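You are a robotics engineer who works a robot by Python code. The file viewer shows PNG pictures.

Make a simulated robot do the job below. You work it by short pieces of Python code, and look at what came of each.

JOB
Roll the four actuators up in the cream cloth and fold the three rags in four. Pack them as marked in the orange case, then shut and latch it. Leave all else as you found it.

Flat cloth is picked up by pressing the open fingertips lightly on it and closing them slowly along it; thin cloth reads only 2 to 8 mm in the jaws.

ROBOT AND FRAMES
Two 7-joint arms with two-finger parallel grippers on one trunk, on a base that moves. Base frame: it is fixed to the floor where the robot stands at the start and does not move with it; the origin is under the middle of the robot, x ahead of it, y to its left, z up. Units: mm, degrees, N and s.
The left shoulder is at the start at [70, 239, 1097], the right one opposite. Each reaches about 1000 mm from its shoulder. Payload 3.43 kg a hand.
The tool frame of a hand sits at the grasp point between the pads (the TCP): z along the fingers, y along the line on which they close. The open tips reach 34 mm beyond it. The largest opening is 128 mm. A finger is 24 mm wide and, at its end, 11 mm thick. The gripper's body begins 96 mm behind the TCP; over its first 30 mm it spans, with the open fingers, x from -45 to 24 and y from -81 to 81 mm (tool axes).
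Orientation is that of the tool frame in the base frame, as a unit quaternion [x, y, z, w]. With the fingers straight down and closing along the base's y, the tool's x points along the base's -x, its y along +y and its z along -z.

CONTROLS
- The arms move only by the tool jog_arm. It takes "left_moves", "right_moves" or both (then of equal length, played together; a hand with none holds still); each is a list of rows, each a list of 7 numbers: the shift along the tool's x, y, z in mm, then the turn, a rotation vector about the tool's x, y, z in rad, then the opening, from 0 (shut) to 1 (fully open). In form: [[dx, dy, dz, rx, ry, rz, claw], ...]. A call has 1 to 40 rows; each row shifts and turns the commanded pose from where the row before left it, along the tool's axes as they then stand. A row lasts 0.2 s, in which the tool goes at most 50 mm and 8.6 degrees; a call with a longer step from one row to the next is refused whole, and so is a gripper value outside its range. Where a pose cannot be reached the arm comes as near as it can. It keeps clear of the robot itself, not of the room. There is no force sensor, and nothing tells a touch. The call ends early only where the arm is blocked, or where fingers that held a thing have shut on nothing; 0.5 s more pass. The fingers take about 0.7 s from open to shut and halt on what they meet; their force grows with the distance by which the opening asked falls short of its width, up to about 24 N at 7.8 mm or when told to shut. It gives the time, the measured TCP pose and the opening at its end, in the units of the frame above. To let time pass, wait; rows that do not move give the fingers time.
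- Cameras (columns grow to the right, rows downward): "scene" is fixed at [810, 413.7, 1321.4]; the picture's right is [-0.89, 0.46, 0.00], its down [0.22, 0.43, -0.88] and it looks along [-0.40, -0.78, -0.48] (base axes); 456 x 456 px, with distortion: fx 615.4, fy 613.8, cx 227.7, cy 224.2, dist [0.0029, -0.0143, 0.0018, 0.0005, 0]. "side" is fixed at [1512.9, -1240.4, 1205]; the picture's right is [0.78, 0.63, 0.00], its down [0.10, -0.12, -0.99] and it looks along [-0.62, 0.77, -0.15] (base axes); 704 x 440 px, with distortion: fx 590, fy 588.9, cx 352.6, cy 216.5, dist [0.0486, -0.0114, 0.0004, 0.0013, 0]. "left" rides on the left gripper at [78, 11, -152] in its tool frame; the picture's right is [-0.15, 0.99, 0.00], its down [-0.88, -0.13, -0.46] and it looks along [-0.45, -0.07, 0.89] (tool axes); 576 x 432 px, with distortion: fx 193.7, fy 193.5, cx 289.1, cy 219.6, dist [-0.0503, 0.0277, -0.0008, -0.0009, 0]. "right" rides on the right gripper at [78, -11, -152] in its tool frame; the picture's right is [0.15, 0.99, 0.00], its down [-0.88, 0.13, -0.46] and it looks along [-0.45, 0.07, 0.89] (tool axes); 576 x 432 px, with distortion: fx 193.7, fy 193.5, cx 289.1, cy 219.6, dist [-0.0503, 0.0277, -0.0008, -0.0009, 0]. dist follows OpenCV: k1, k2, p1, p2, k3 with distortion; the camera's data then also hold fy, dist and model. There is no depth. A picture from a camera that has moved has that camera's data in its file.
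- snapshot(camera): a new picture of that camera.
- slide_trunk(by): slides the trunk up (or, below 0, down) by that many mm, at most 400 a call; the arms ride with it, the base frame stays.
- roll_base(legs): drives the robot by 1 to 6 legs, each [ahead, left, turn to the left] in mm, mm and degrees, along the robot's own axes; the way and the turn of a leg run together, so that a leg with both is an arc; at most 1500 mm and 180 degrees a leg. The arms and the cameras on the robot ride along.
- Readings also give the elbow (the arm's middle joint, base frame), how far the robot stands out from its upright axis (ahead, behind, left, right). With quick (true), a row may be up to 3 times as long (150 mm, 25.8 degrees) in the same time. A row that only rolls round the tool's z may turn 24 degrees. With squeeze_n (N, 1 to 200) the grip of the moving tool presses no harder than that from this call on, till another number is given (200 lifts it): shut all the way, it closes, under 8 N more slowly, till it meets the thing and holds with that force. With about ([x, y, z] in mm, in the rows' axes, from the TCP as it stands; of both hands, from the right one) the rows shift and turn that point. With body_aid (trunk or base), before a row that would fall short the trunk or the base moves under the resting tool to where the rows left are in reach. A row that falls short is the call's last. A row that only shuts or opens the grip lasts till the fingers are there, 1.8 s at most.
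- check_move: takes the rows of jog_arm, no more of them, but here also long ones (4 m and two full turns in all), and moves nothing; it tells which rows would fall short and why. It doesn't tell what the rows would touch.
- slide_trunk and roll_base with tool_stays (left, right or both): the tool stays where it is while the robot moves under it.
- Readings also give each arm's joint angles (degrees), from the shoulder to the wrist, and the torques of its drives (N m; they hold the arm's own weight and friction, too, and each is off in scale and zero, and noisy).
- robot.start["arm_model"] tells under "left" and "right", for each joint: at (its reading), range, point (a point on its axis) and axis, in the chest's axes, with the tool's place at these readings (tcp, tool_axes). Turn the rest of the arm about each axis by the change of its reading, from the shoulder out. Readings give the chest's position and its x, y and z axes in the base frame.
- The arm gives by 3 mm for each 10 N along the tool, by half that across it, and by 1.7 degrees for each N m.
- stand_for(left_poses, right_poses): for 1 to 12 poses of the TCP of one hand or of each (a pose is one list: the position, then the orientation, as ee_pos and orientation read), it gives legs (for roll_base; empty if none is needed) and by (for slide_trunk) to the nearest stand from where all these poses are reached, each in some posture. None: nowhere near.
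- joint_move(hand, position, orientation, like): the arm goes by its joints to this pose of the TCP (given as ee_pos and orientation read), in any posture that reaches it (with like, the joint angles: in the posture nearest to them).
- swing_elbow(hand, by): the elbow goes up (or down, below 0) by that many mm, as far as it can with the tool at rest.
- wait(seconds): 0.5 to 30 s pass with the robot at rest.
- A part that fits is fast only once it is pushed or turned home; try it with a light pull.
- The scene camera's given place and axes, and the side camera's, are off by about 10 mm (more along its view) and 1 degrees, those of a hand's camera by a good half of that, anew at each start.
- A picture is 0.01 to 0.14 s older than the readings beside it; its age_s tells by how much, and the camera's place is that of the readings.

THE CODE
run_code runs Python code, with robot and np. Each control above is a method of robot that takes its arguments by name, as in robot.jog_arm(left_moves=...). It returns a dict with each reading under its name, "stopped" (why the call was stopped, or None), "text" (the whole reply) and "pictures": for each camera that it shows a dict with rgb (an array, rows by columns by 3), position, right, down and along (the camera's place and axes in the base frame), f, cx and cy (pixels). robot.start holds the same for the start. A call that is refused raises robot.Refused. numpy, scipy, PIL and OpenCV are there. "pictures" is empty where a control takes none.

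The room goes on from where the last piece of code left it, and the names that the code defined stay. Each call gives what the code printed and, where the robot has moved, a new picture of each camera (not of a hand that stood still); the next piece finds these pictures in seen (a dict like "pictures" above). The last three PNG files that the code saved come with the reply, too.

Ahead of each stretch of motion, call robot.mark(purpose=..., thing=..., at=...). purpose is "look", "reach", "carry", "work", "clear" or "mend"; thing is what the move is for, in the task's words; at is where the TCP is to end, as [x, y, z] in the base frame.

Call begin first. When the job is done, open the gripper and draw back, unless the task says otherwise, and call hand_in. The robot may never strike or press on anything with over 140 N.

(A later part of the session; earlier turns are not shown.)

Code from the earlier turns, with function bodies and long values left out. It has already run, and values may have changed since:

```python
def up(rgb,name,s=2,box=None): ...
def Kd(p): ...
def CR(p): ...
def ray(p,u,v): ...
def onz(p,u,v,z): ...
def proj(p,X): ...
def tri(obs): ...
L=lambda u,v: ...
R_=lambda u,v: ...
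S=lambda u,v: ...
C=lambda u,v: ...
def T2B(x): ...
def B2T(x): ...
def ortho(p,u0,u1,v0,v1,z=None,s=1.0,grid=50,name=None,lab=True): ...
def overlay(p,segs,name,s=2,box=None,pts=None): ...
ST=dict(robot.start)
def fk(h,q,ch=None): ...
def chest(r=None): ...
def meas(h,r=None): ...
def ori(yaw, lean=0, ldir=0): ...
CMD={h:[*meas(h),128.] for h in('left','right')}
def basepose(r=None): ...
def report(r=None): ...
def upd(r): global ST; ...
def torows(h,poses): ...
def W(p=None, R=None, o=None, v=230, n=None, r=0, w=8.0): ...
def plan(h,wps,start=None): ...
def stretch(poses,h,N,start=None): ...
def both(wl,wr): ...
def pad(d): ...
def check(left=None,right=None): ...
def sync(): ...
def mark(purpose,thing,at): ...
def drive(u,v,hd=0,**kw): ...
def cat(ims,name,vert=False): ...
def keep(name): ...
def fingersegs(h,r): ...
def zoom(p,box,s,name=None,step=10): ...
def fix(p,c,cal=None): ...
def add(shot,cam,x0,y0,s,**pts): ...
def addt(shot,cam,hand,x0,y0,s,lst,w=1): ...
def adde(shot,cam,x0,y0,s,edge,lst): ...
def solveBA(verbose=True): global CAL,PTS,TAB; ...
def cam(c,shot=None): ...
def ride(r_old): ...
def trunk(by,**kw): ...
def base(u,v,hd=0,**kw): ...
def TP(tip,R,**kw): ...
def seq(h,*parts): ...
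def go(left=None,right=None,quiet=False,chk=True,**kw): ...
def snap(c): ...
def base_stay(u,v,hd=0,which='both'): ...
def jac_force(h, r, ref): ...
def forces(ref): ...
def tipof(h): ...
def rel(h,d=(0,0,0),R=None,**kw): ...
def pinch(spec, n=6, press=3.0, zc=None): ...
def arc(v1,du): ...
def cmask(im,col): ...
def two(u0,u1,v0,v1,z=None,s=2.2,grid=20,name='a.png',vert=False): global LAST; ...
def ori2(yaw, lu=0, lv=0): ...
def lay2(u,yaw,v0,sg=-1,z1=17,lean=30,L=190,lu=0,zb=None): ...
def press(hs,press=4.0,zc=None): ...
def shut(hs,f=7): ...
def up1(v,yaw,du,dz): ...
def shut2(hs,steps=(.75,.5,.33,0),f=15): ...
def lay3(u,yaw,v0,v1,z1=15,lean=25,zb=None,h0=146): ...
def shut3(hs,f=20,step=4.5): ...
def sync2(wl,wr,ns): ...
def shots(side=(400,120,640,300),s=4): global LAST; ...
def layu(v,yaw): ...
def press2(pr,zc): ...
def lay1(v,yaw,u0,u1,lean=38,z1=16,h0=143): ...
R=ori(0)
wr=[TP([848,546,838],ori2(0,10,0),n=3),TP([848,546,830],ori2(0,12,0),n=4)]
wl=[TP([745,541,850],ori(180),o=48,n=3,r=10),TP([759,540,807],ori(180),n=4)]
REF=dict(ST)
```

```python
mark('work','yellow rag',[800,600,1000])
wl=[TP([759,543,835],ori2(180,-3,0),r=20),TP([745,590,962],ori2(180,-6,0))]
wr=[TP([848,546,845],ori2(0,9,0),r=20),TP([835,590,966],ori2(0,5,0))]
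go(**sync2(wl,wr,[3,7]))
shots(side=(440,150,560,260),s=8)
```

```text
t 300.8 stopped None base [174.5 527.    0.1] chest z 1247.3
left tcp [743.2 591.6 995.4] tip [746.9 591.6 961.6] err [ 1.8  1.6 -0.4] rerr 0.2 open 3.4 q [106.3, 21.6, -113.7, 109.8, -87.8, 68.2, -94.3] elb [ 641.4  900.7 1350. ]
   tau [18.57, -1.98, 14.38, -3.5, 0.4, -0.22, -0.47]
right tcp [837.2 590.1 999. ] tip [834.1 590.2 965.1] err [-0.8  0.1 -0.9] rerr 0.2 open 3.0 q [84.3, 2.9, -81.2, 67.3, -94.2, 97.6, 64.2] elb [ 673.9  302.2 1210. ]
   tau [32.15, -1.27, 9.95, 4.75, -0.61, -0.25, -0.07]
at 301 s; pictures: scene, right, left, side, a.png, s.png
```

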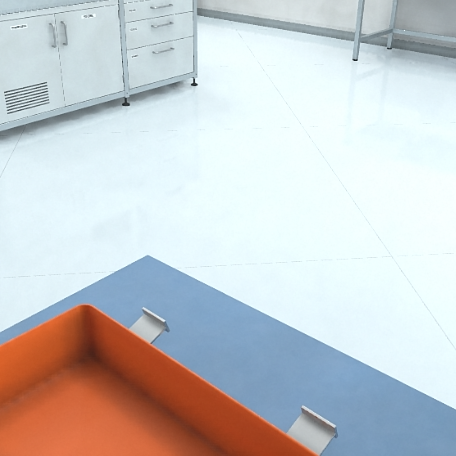

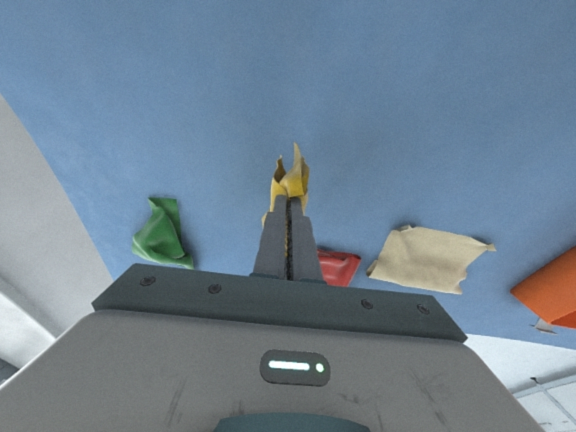

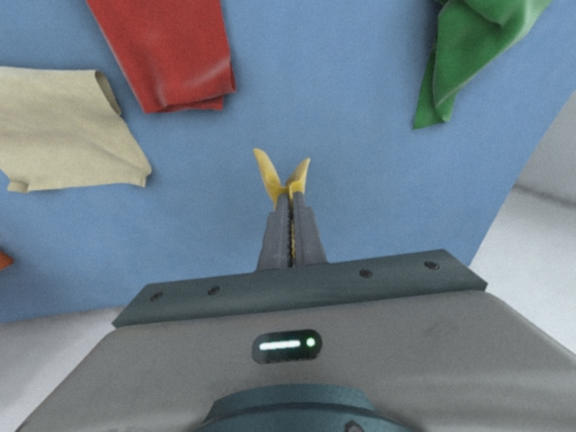

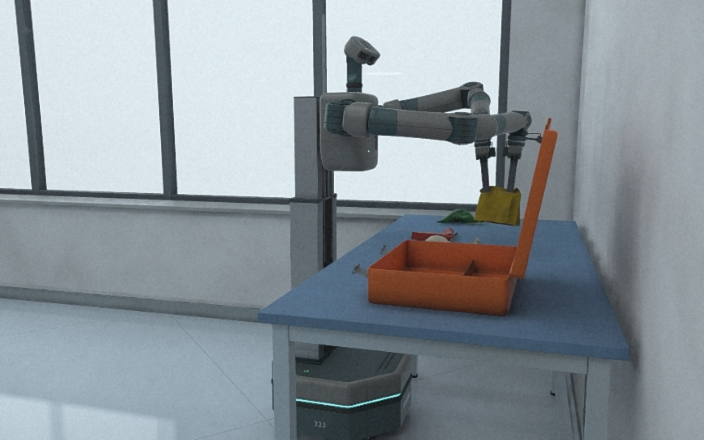

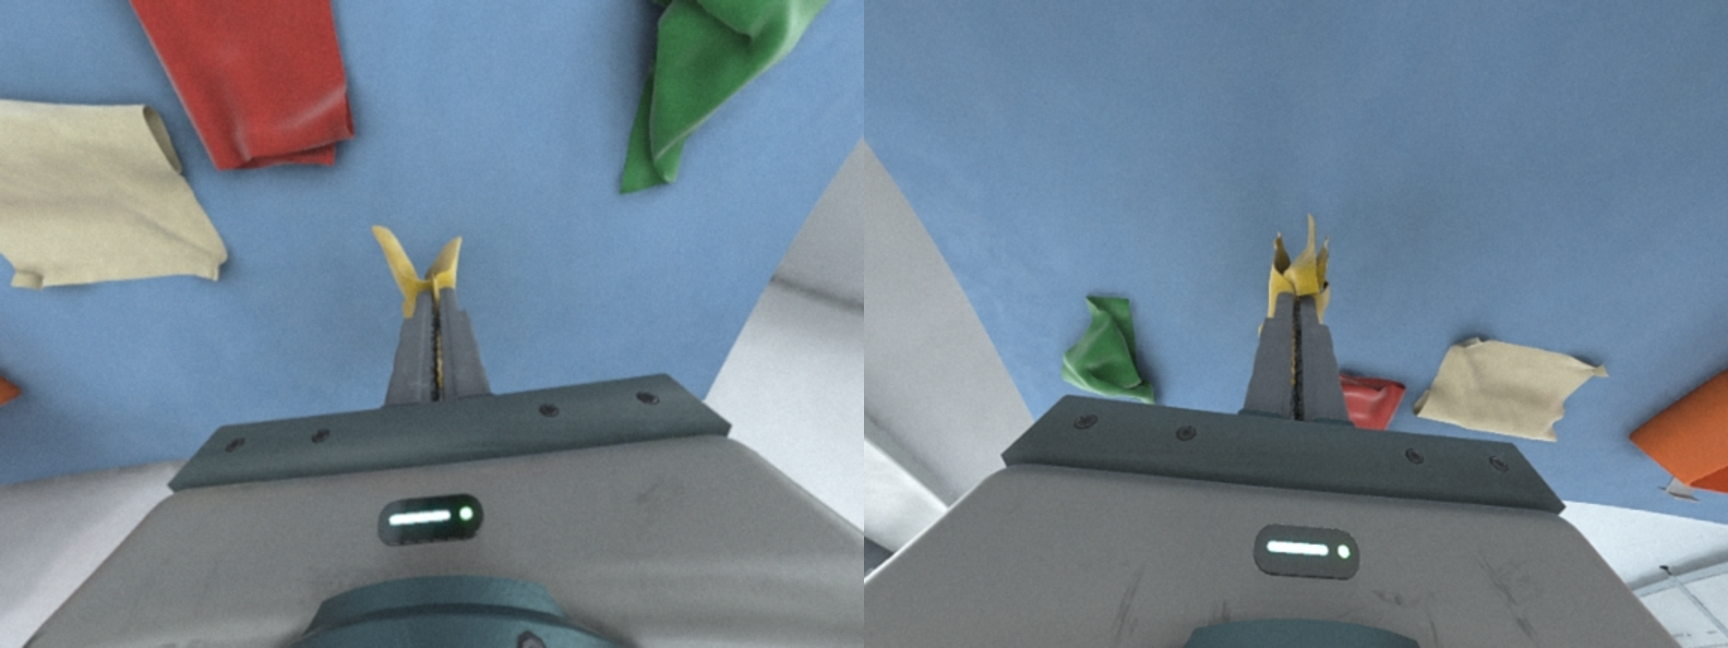

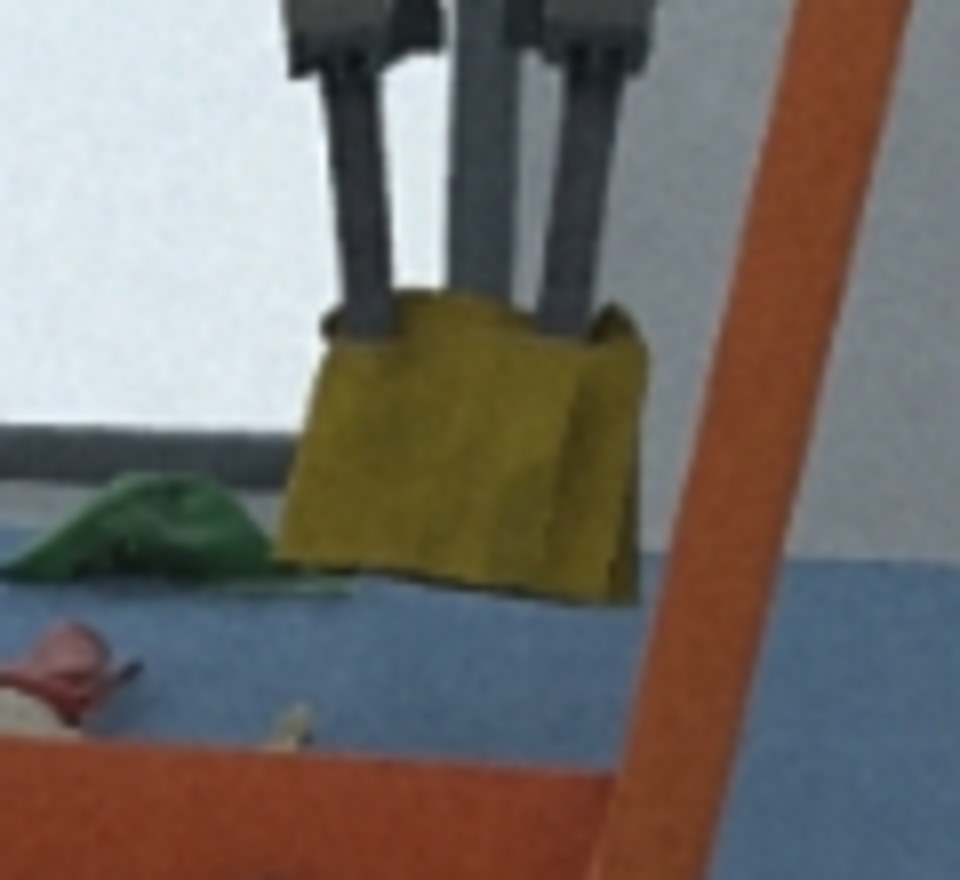

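```python
wl=[TP([745,570,918],ori2(180,-6,-12),r=15),TP([745,485,886],ori2(180,-6,-19),r=35),TP([745,378,818],ori2(180,-6,-28))]
wr=[TP([835,570,928],ori2(0,5,-12),r=15),TP([835,485,894],ori2(0,5,-19),r=35),TP([835,378,818],ori2(0,5,-28))]
mark('work','yellow rag',[790,362,848])
go(**sync2(wl,wr,[3,4,6]))
two(690,920,330,560,s=3.5)
zoom(snap('side'),(450,200,540,260),10,'s.png')
```

```text
Traceback (most recent call last):
  File "code96", line 4, in <module>
    go(**sync2(wl,wr,[3,4,6]))
    ~~^^^^^^^^^^^^^^^^^^^^^^^^
  File "code18", line 7, in go
    if 'every row is in reach' not in t or 'short' in t: raise RuntimeError('not moved: '+t)
                                                         ^^^^^^^^^^^^^^^^^^^^^^^^^^^^^^^^^^^
RuntimeError: not moved: left hand would fall short: row 13 (row 13: joint 2 at its end (1 is at the shoulder); short by 6.0 mm and 0.0 degrees; the last pose is in reach with the trunk moved by -50.0 mm; with body_aid the robot looks for a place from which the rows are in reach)
at 301 s; pictures: scene, side
```

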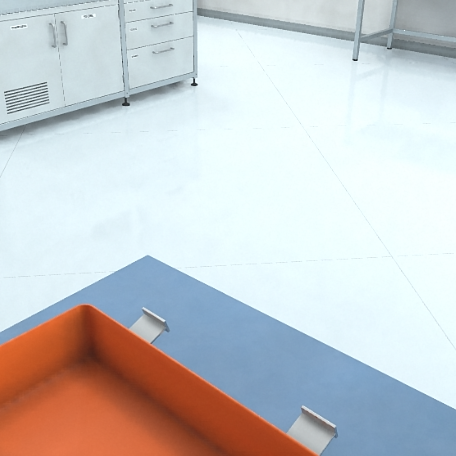

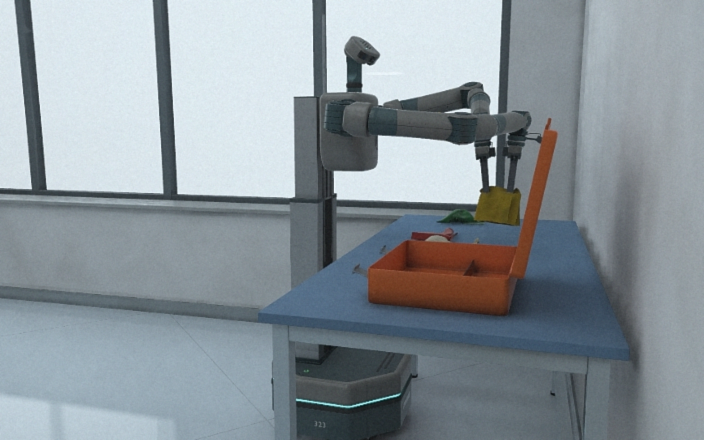

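```python
wl=[TP([745,574,918],ori2(180,-6,-12),r=15),TP([745,492,886],ori2(180,-6,-19),r=35),TP([745,390,818],ori2(180,-6,-26))]
wr=[TP([835,574,928],ori2(0,5,-12),r=15),TP([835,492,894],ori2(0,5,-19),r=35),TP([835,390,818],ori2(0,5,-26))]
mark('work','yellow rag',[790,375,848])
go(**sync2(wl,wr,[3,4,6]))
two(690,920,330,560,s=3.5)
zoom(snap('side'),(450,200,540,260),10,'s.png')
```

```text
t 304.3 stopped None base [174.5 527.    0.2] chest z 1246.2
left tcp [743.3 375.4 848.1] tip [747.  390.3 817.8] err [ 1.9  0.2 -0.3] rerr 0.3 open 3.4 q [83.1, -23.1, -115.6, 56.5, -93.5, 92.1, -99.9] elb [ 624.   575.4 1187. ]
   tau [16.82, -4.99, 11.83, -4.0, 0.21, 0.01, -0.47]
right tcp [837.2 373.5 848.1] tip [834.3 388.4 817.6] err [-0.7 -1.6 -0.3] rerr 0.1 open 3.0 q [63.0, 34.8, -71.8, 79.3, -88.7, 74.9, 36.8] elb [ 581.4   72.1 1088. ]
   tau [28.19, 2.36, 10.59, 6.7, -0.07, -0.82, -0.06]
at 304 s; pictures: scene, right, left, side, a.png, s.png
```

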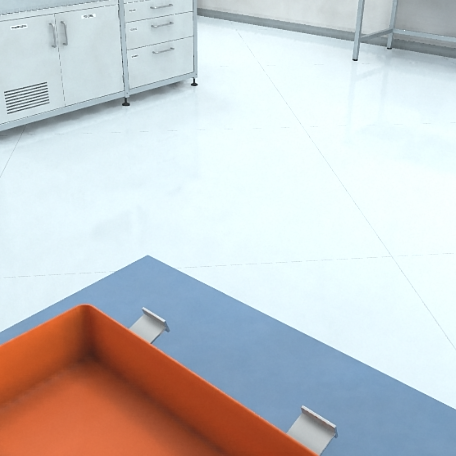

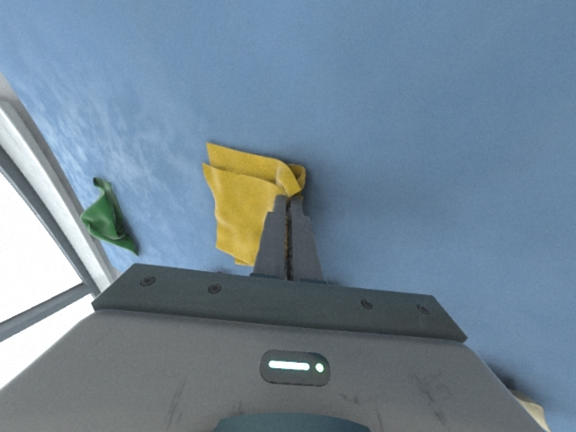

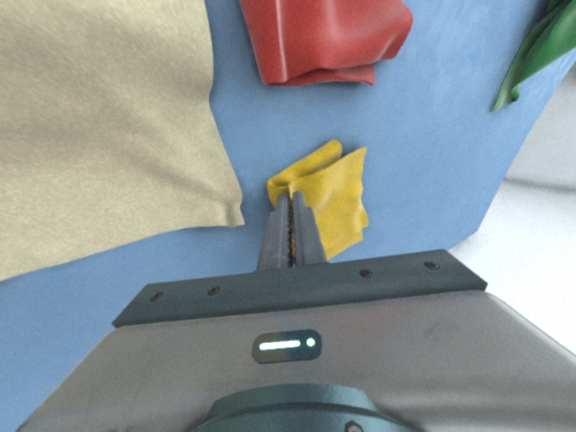

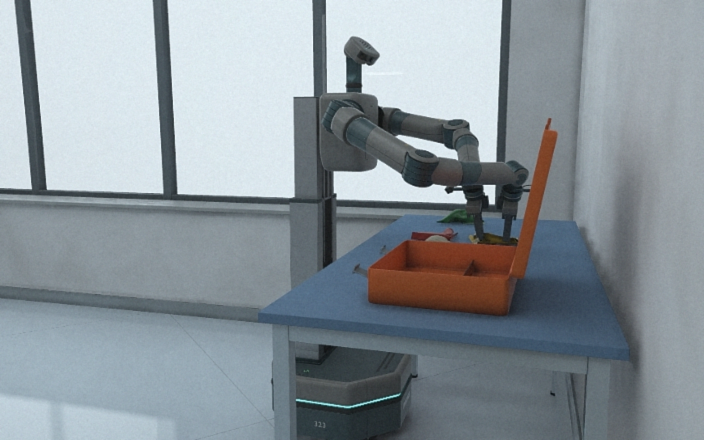

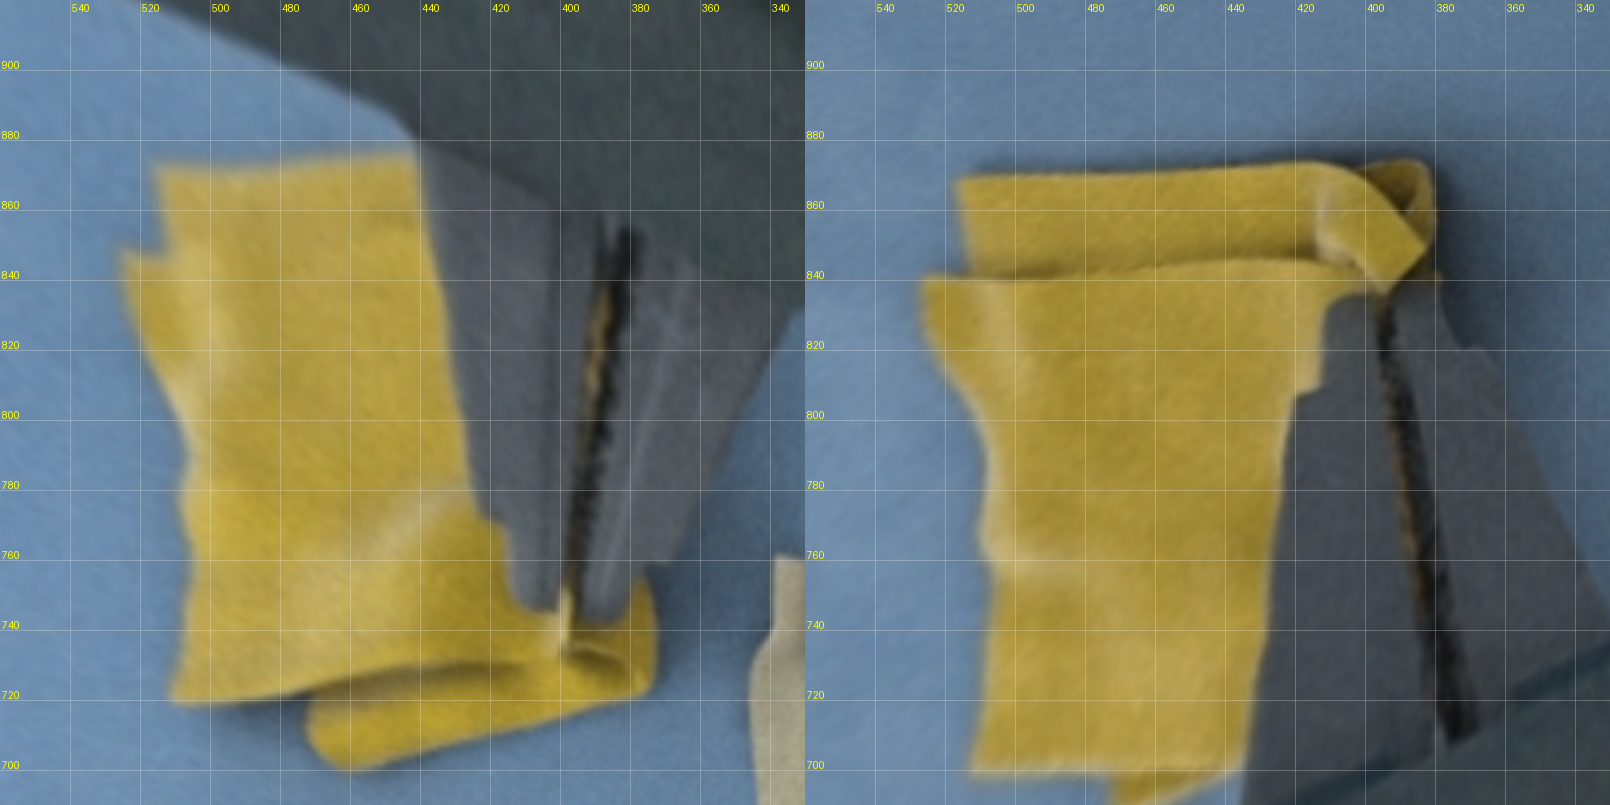

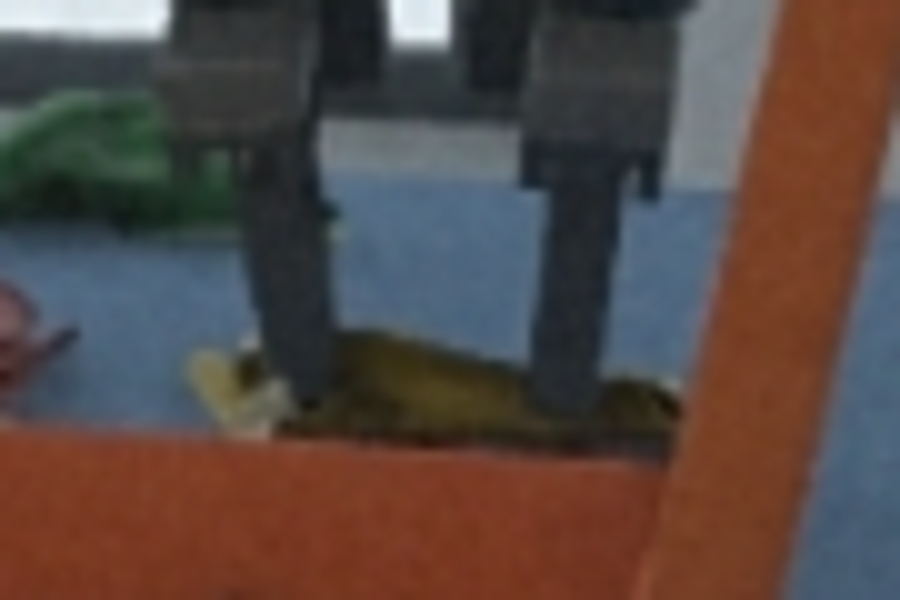

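```python
import time
def relay(ul,ur,ve,ln):
    P=[(430,885,24,0.3),(ve+20,950,26,.8),(ve+118,945,ln*.7,1),(ve+105,908,ln*.85,1),(ve+60,866,ln*.95,1),(ve,820,ln,1)]
    wl=[TP([745+(ul-745)*k,v,z-(6 if 830<z else 0)],ori2(180,-6,-l),r=15) for v,z,l,k in P]
    wr=[TP([835+(ur-835)*k,v,z],ori2(0,5,-l),r=15) for v,z,l,k in P]
    wl[-1]['r']=wr[-1]['r']=0
    return sync2(wl,wr,[3,3,3,2,3,4])
for ve,ln in[(510,50),(510,45),(530,45),(510,40)]:
    print(ve,ln); check(**relay(775,865,ve,ln))
```

```text
510 50
18 rows: left hand would fall short: row 18 (row 18: the arm would meet the other arm; short by 12.0 mm and 0.0 degrees; another posture of the arm reaches the last pose; with body_aid the robot looks for a place from which the rows are in reach)
510 45
18 rows: every row is in reach
530 45
18 rows: every row is in reach
510 40
18 rows: every row is in reach
at 304 s; pictures: scene, side
```

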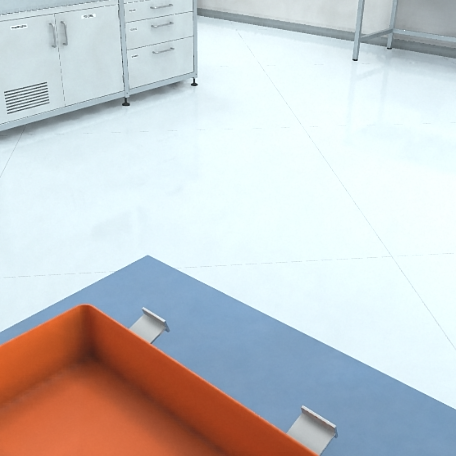

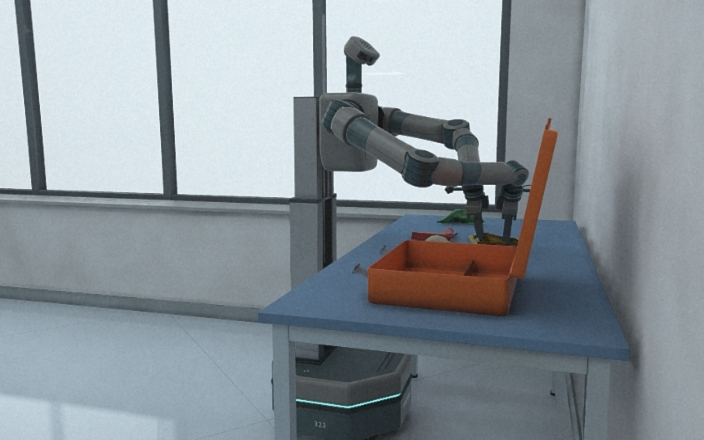

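```python
def relay(ul,ur,ve,ln):
    P=[(430,885,24,0.3),(545,950,28,.8),(ve+155,945,ln*.78,1),(ve+138,910,ln*.9,1),(ve+72,866,ln*.97,1),(ve,821,ln,1)]
    wl=[TP([745+(ul-745)*k,v,z-(6 if 830<z else 0)],ori2(180,-6,-l),r=15) for v,z,l,k in P]
    wr=[TP([835+(ur-835)*k,v,z],ori2(0,5,-l),r=15) for v,z,l,k in P]
    wl[-1]['r']=wr[-1]['r']=0
    return sync2(wl,wr,[3,3,4,2,3,4])
mark('mend','yellow rag',[820,486,845])
go(**relay(775,865,510,45))
two(720,950,450,680,s=3.5)
zoom(snap('side'),(450,200,540,260),10,'s.png')
```

```text
t 308.9 stopped None base [174.5 527.    0.2] chest z 1246.2
left tcp [773.  487.3 844.3] tip [776.7 511.2 820.4] err [ 1.6  1.2 -0.6] rerr 0.2 open 3.4 q [81.9, -19.9, -123.4, 55.6, -95.9, 102.7, -105.1] elb [ 632.7  598.8 1173. ]
   tau [18.51, -4.33, 10.64, -4.5, 0.08, 0.35, -0.55]
right tcp [866.6 485.2 844.2] tip [863.8 509.1 820.2] err [-1.3 -0.8 -0.8] rerr 0.4 open 3.0 q [57.3, 24.1, -63.5, 66.9, -80.3, 68.0, 25.2] elb [ 594.4  142.5 1041. ]
   tau [29.32, 1.78, 9.24, 8.28, 0.29, -0.65, -0.06]
at 309 s; pictures: scene, right, left, side, a.png, s.png
```

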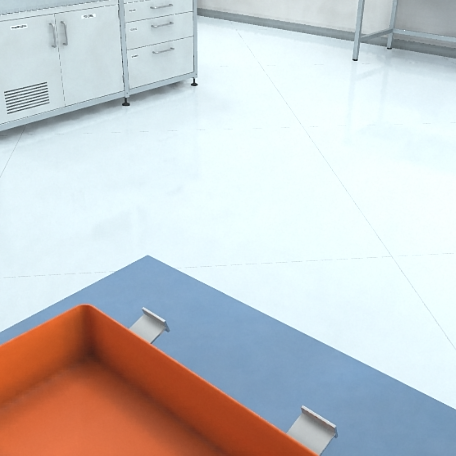

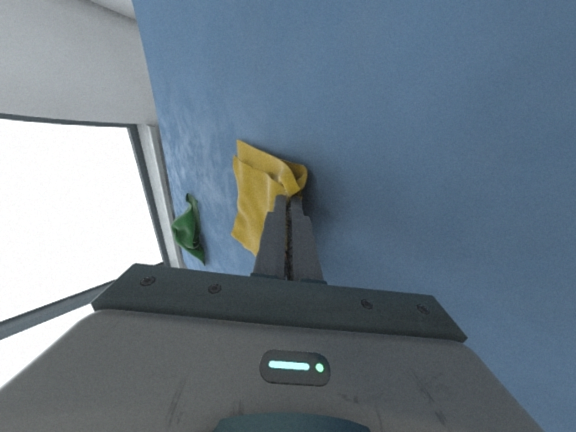

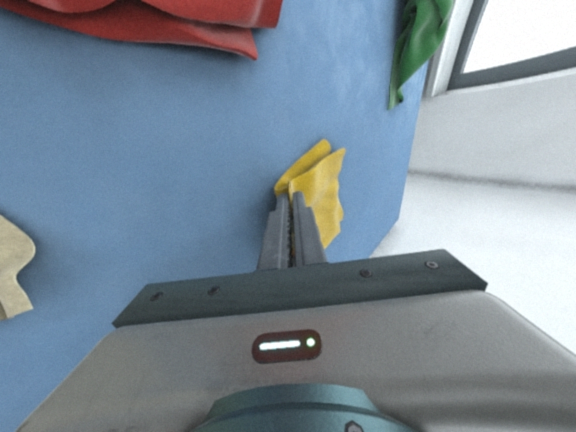

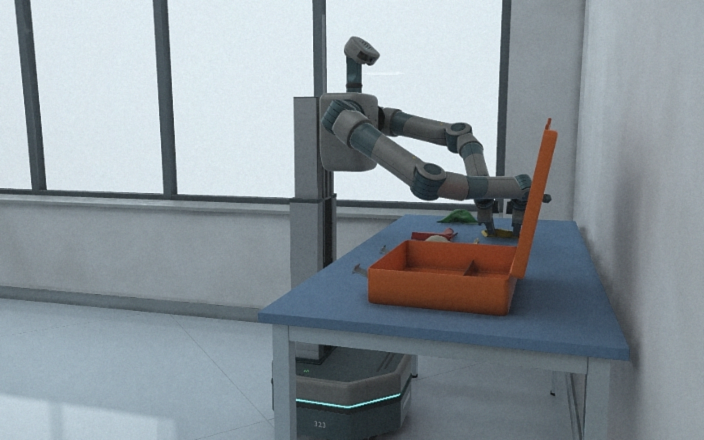

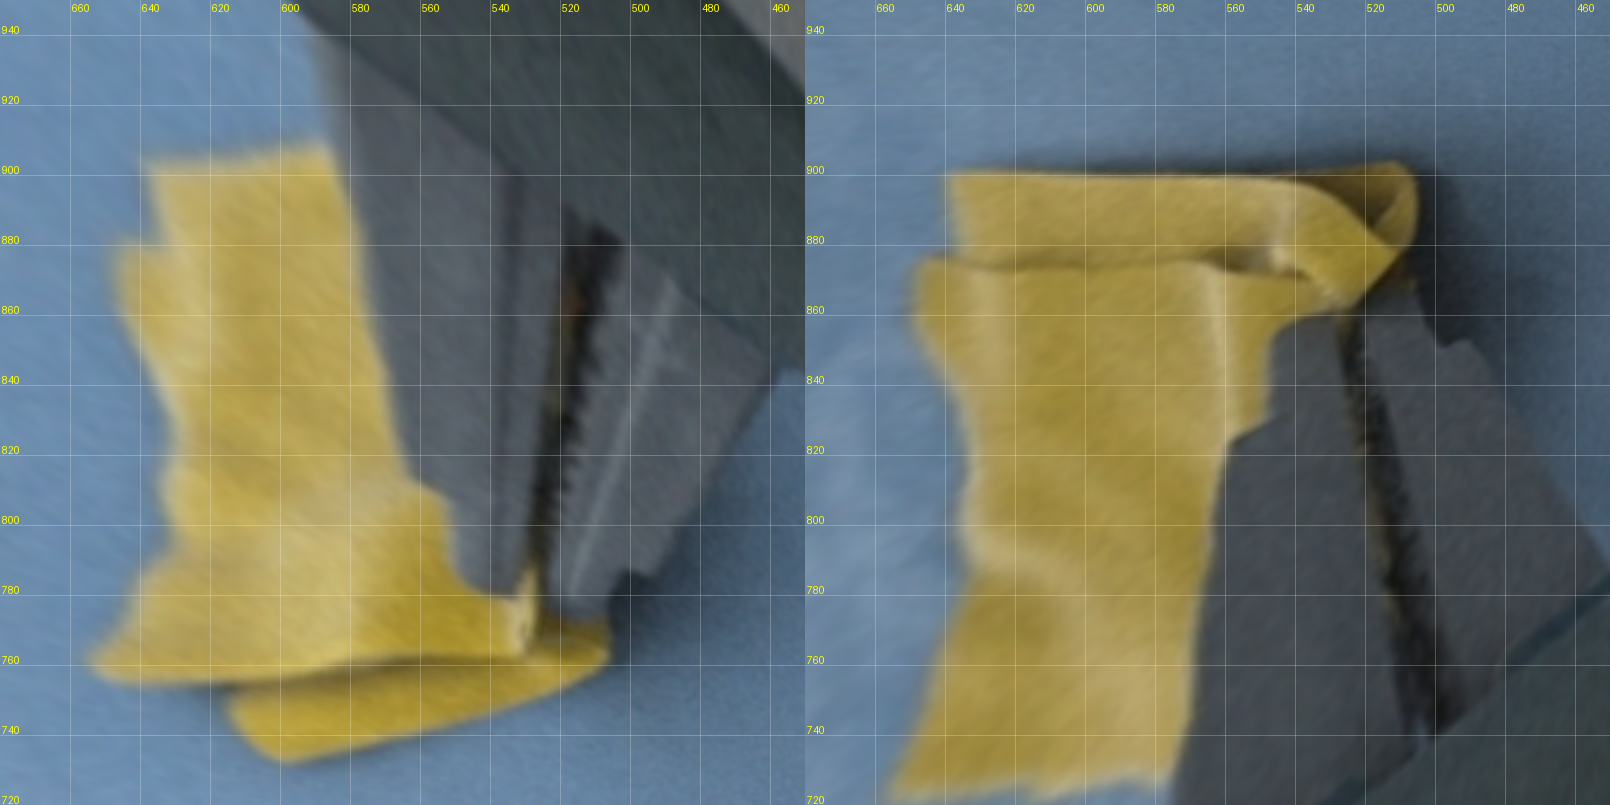

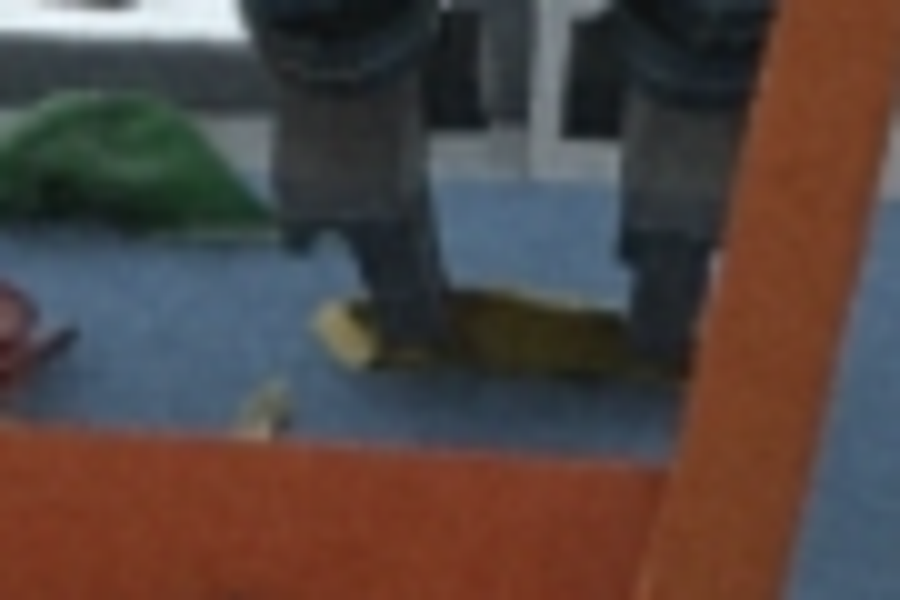

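```python
mark('clear','yellow rag',[820,470,900])
go(left=[(CMD['left'][0],CMD['left'][1],18.)],right=[(CMD['right'][0],CMD['right'][1],18.)],squeeze_n=200,chk=False,quiet=True)
mark('reach','green rag',[740,560,1000])
wl=[TP([772,484,852],ori2(180,-6,-42),r=20),TP([720,560,940],ori2(180,-4,-15),r=40),TP([640,640,985],ori(180),o=40)]
wr=[TP([868,484,852],ori2(0,5,-42),r=20),TP([850,500,940],ori2(0,3,-15),r=40),TP([790,540,985],ori(0),o=40)]
go(**sync2(wl,wr,[2,5,4]))
two(700,950,450,700,s=3.3)
```

```text
t 318.6 stopped None base [174.5 527.    0.2] chest z 1247.9
left tcp [ 640.3  641.6 1018.3] tip [640.3 641.7 984.3] err [ 0.3  1.6 -0.7] rerr 0.2 open 39.5 q [98.7, 32.9, -98.9, 126.7, -86.9, 82.4, -87.2] elb [ 618.7  976.2 1300. ]
   tau [16.57, -2.41, 14.25, -4.41, 0.07, -0.33, -0.44]
right tcp [ 789.6  540.3 1018.2] tip [789.5 540.2 984.2] err [-0.4  0.3 -0.8] rerr 0.1 open 40.3 q [84.8, 13.3, -81.0, 89.7, -95.4, 97.7, 75.7] elb [ 669.8  224.8 1215. ]
   tau [28.93, -0.97, 10.61, 5.18, -0.18, -0.06, 0.0]
at 319 s; pictures: scene, right, left, side, a.png
```

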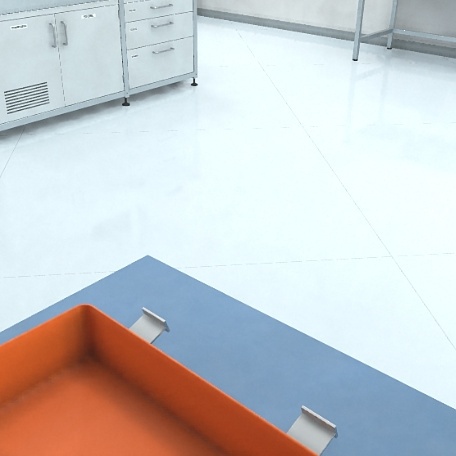

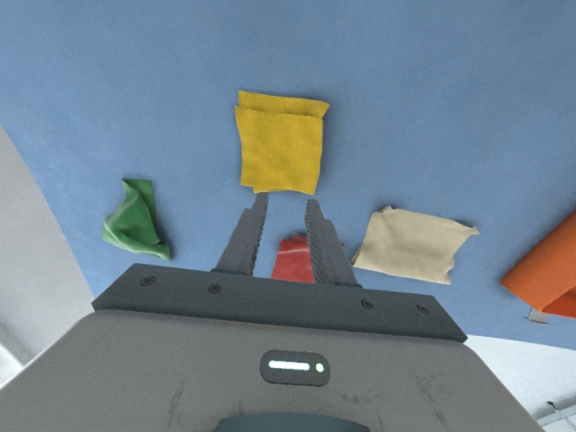

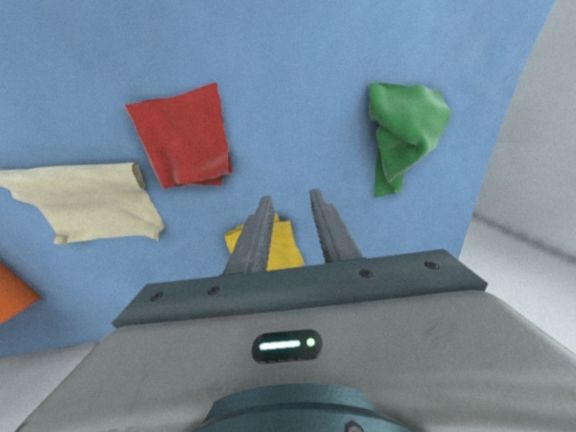

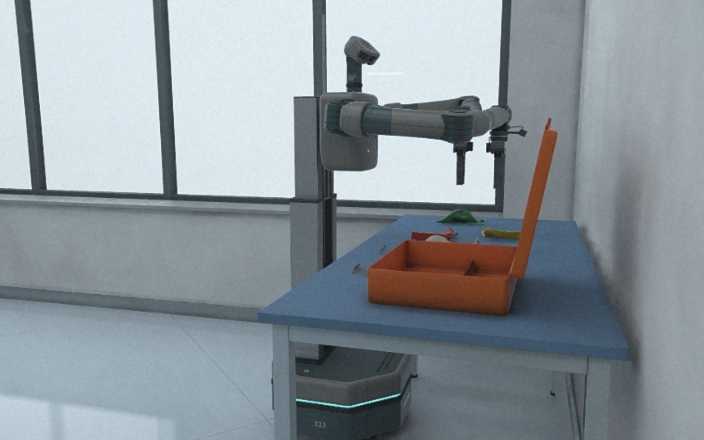

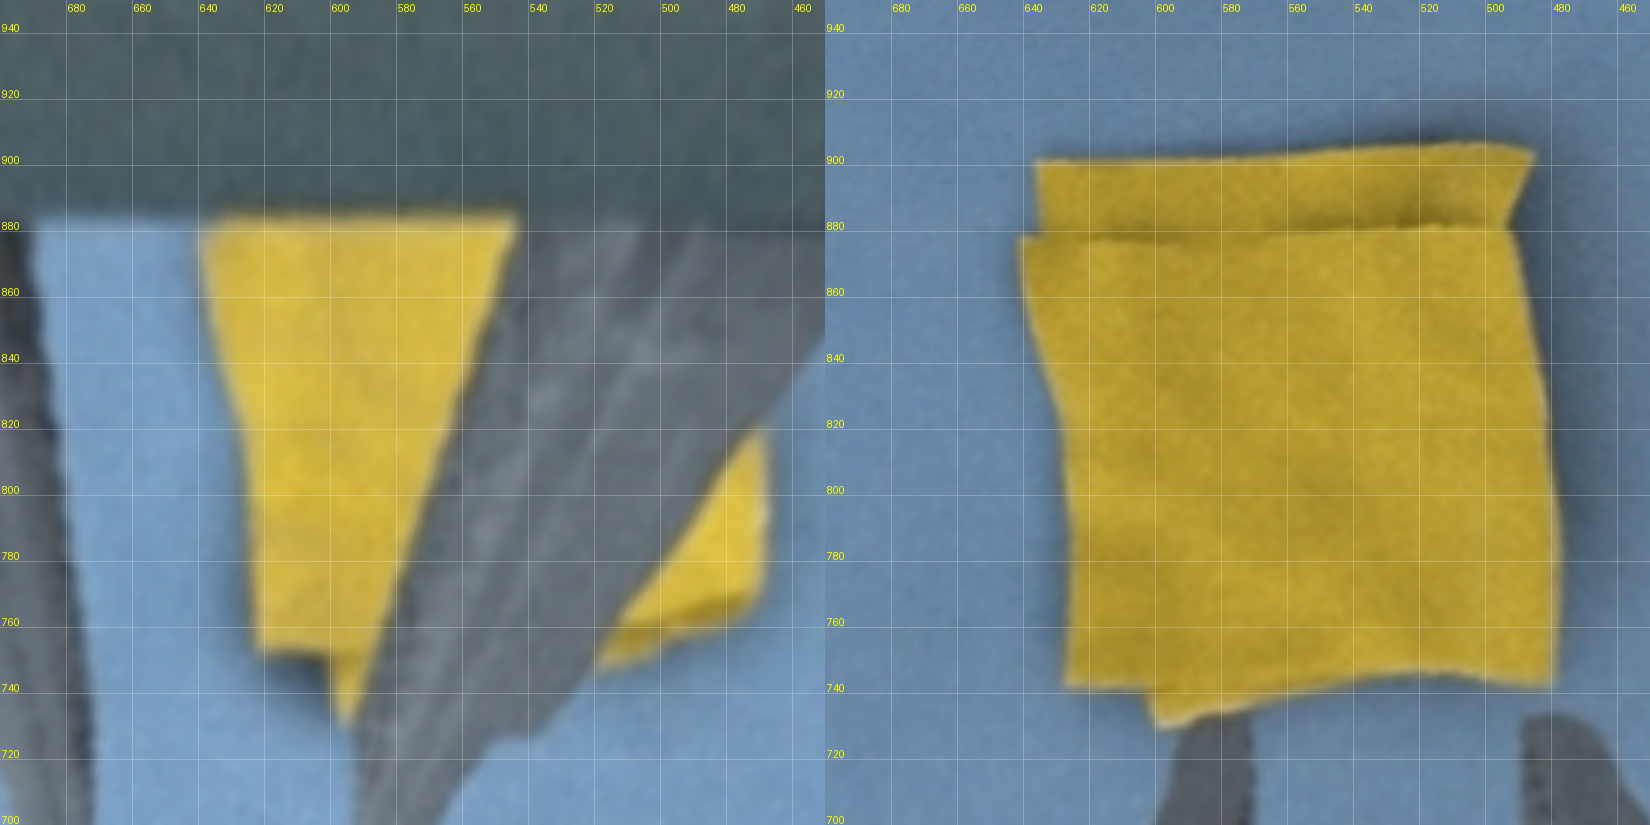

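```python
keep('yel_done')
G1=dict(LAST)
cat([zoom(LAST['left'],(350,65,470,205),6),zoom(LAST['right'],(85,160,190,275),7.3)],'b.png')
two(480,780,740,1000,s=3)
```

```text
at 319 s; pictures: b.png, a.png
```

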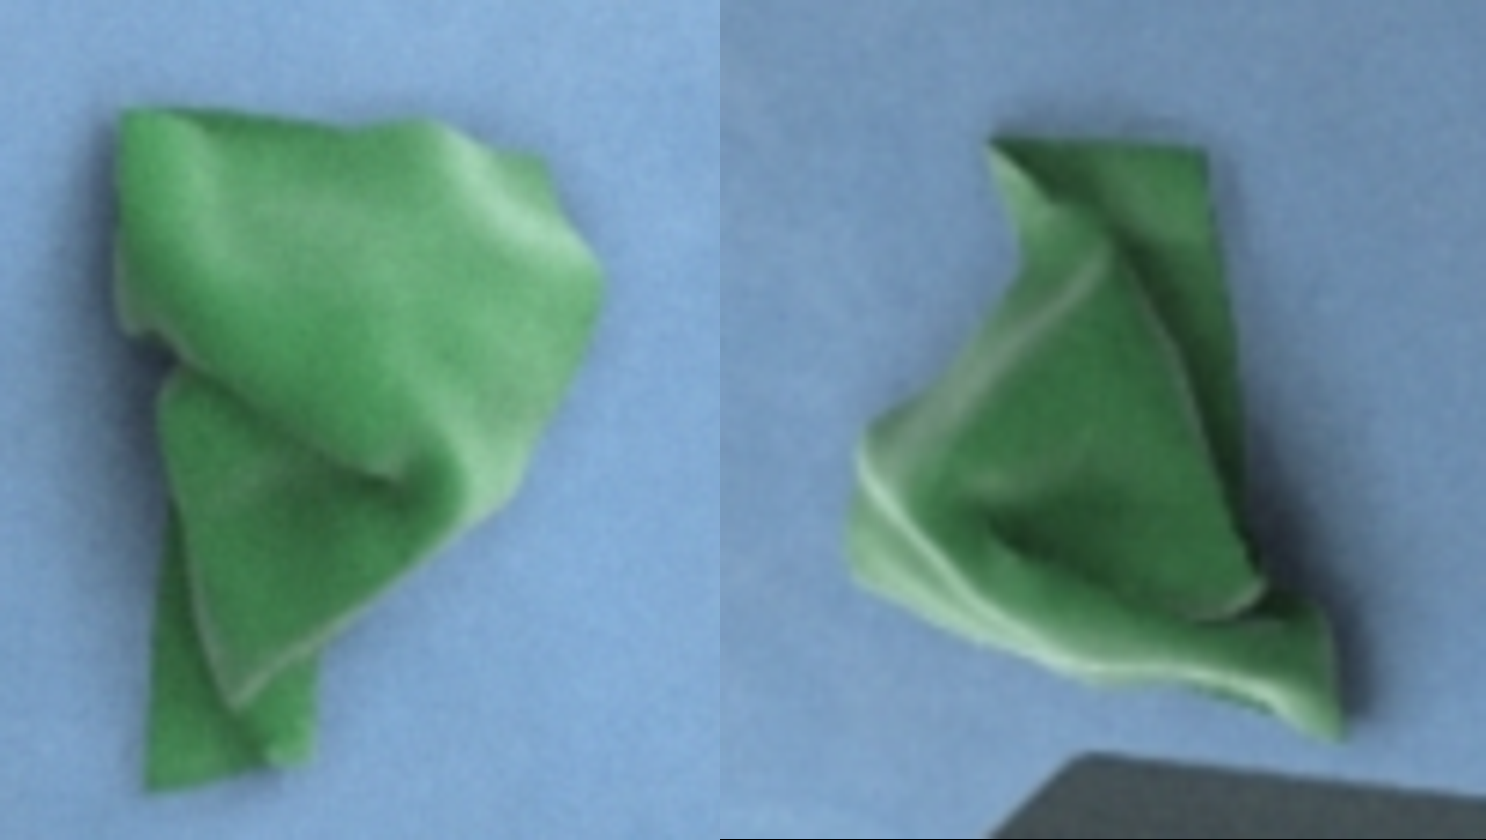

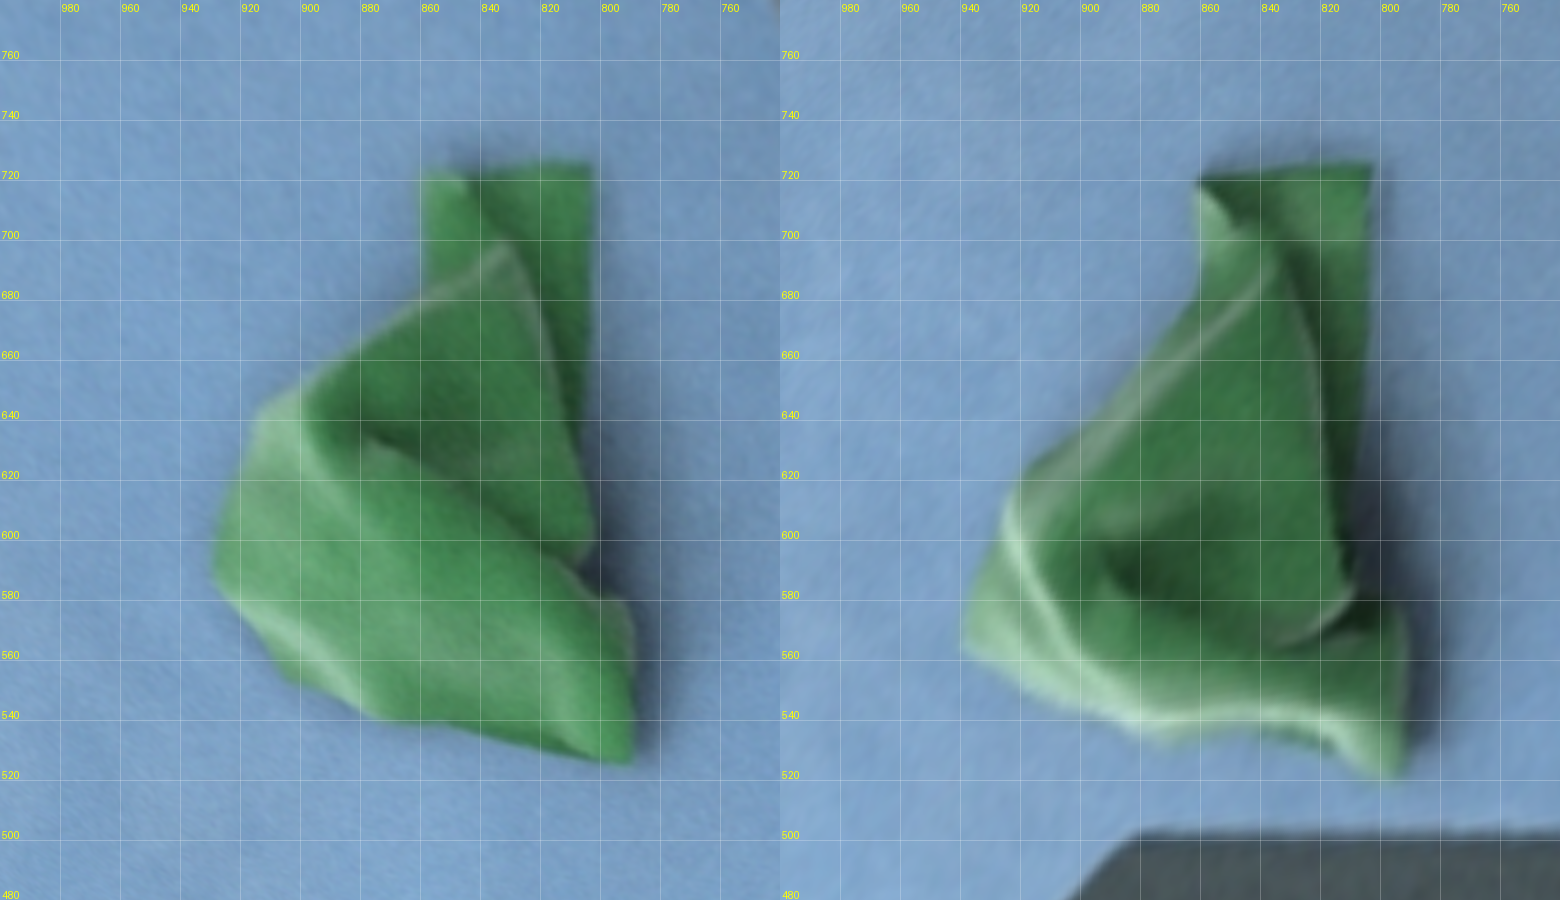

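```python
mark('reach','green rag',[697,808,900])
base(70,790,0)
report()
two(480,780,740,1000,s=3)
G2=dict(LAST)
```

```text
t 321.1 stopped None base [ 65.9 802.    0.1] chest z 1247.9
left tcp [ 532.4  915.3 1018.2] tip [532.5 915.3 984.2] err [ 0.3  1.6 -0.7] rerr 0.2 open 39.5 q [98.6, 32.8, -98.9, 126.8, -87.0, 82.4, -87.1] elb [ 512.  1248.1 1300. ]
   tau [15.84, -1.91, 13.88, -3.83, -0.06, -0.35, -0.51]
right tcp [ 681.1  814.1 1018.8] tip [681.1 814.  984.8] err [-0.4  0.3 -0.8] rerr 0.1 open 40.3 q [84.8, 13.4, -81.0, 89.8, -95.4, 97.7, 75.8] elb [ 562.2  497.1 1215. ]
   tau [29.34, -1.46, 10.43, 4.53, -0.23, -0.05, -0.09]
at 321 s; pictures: scene, right, left, side, a.png
```

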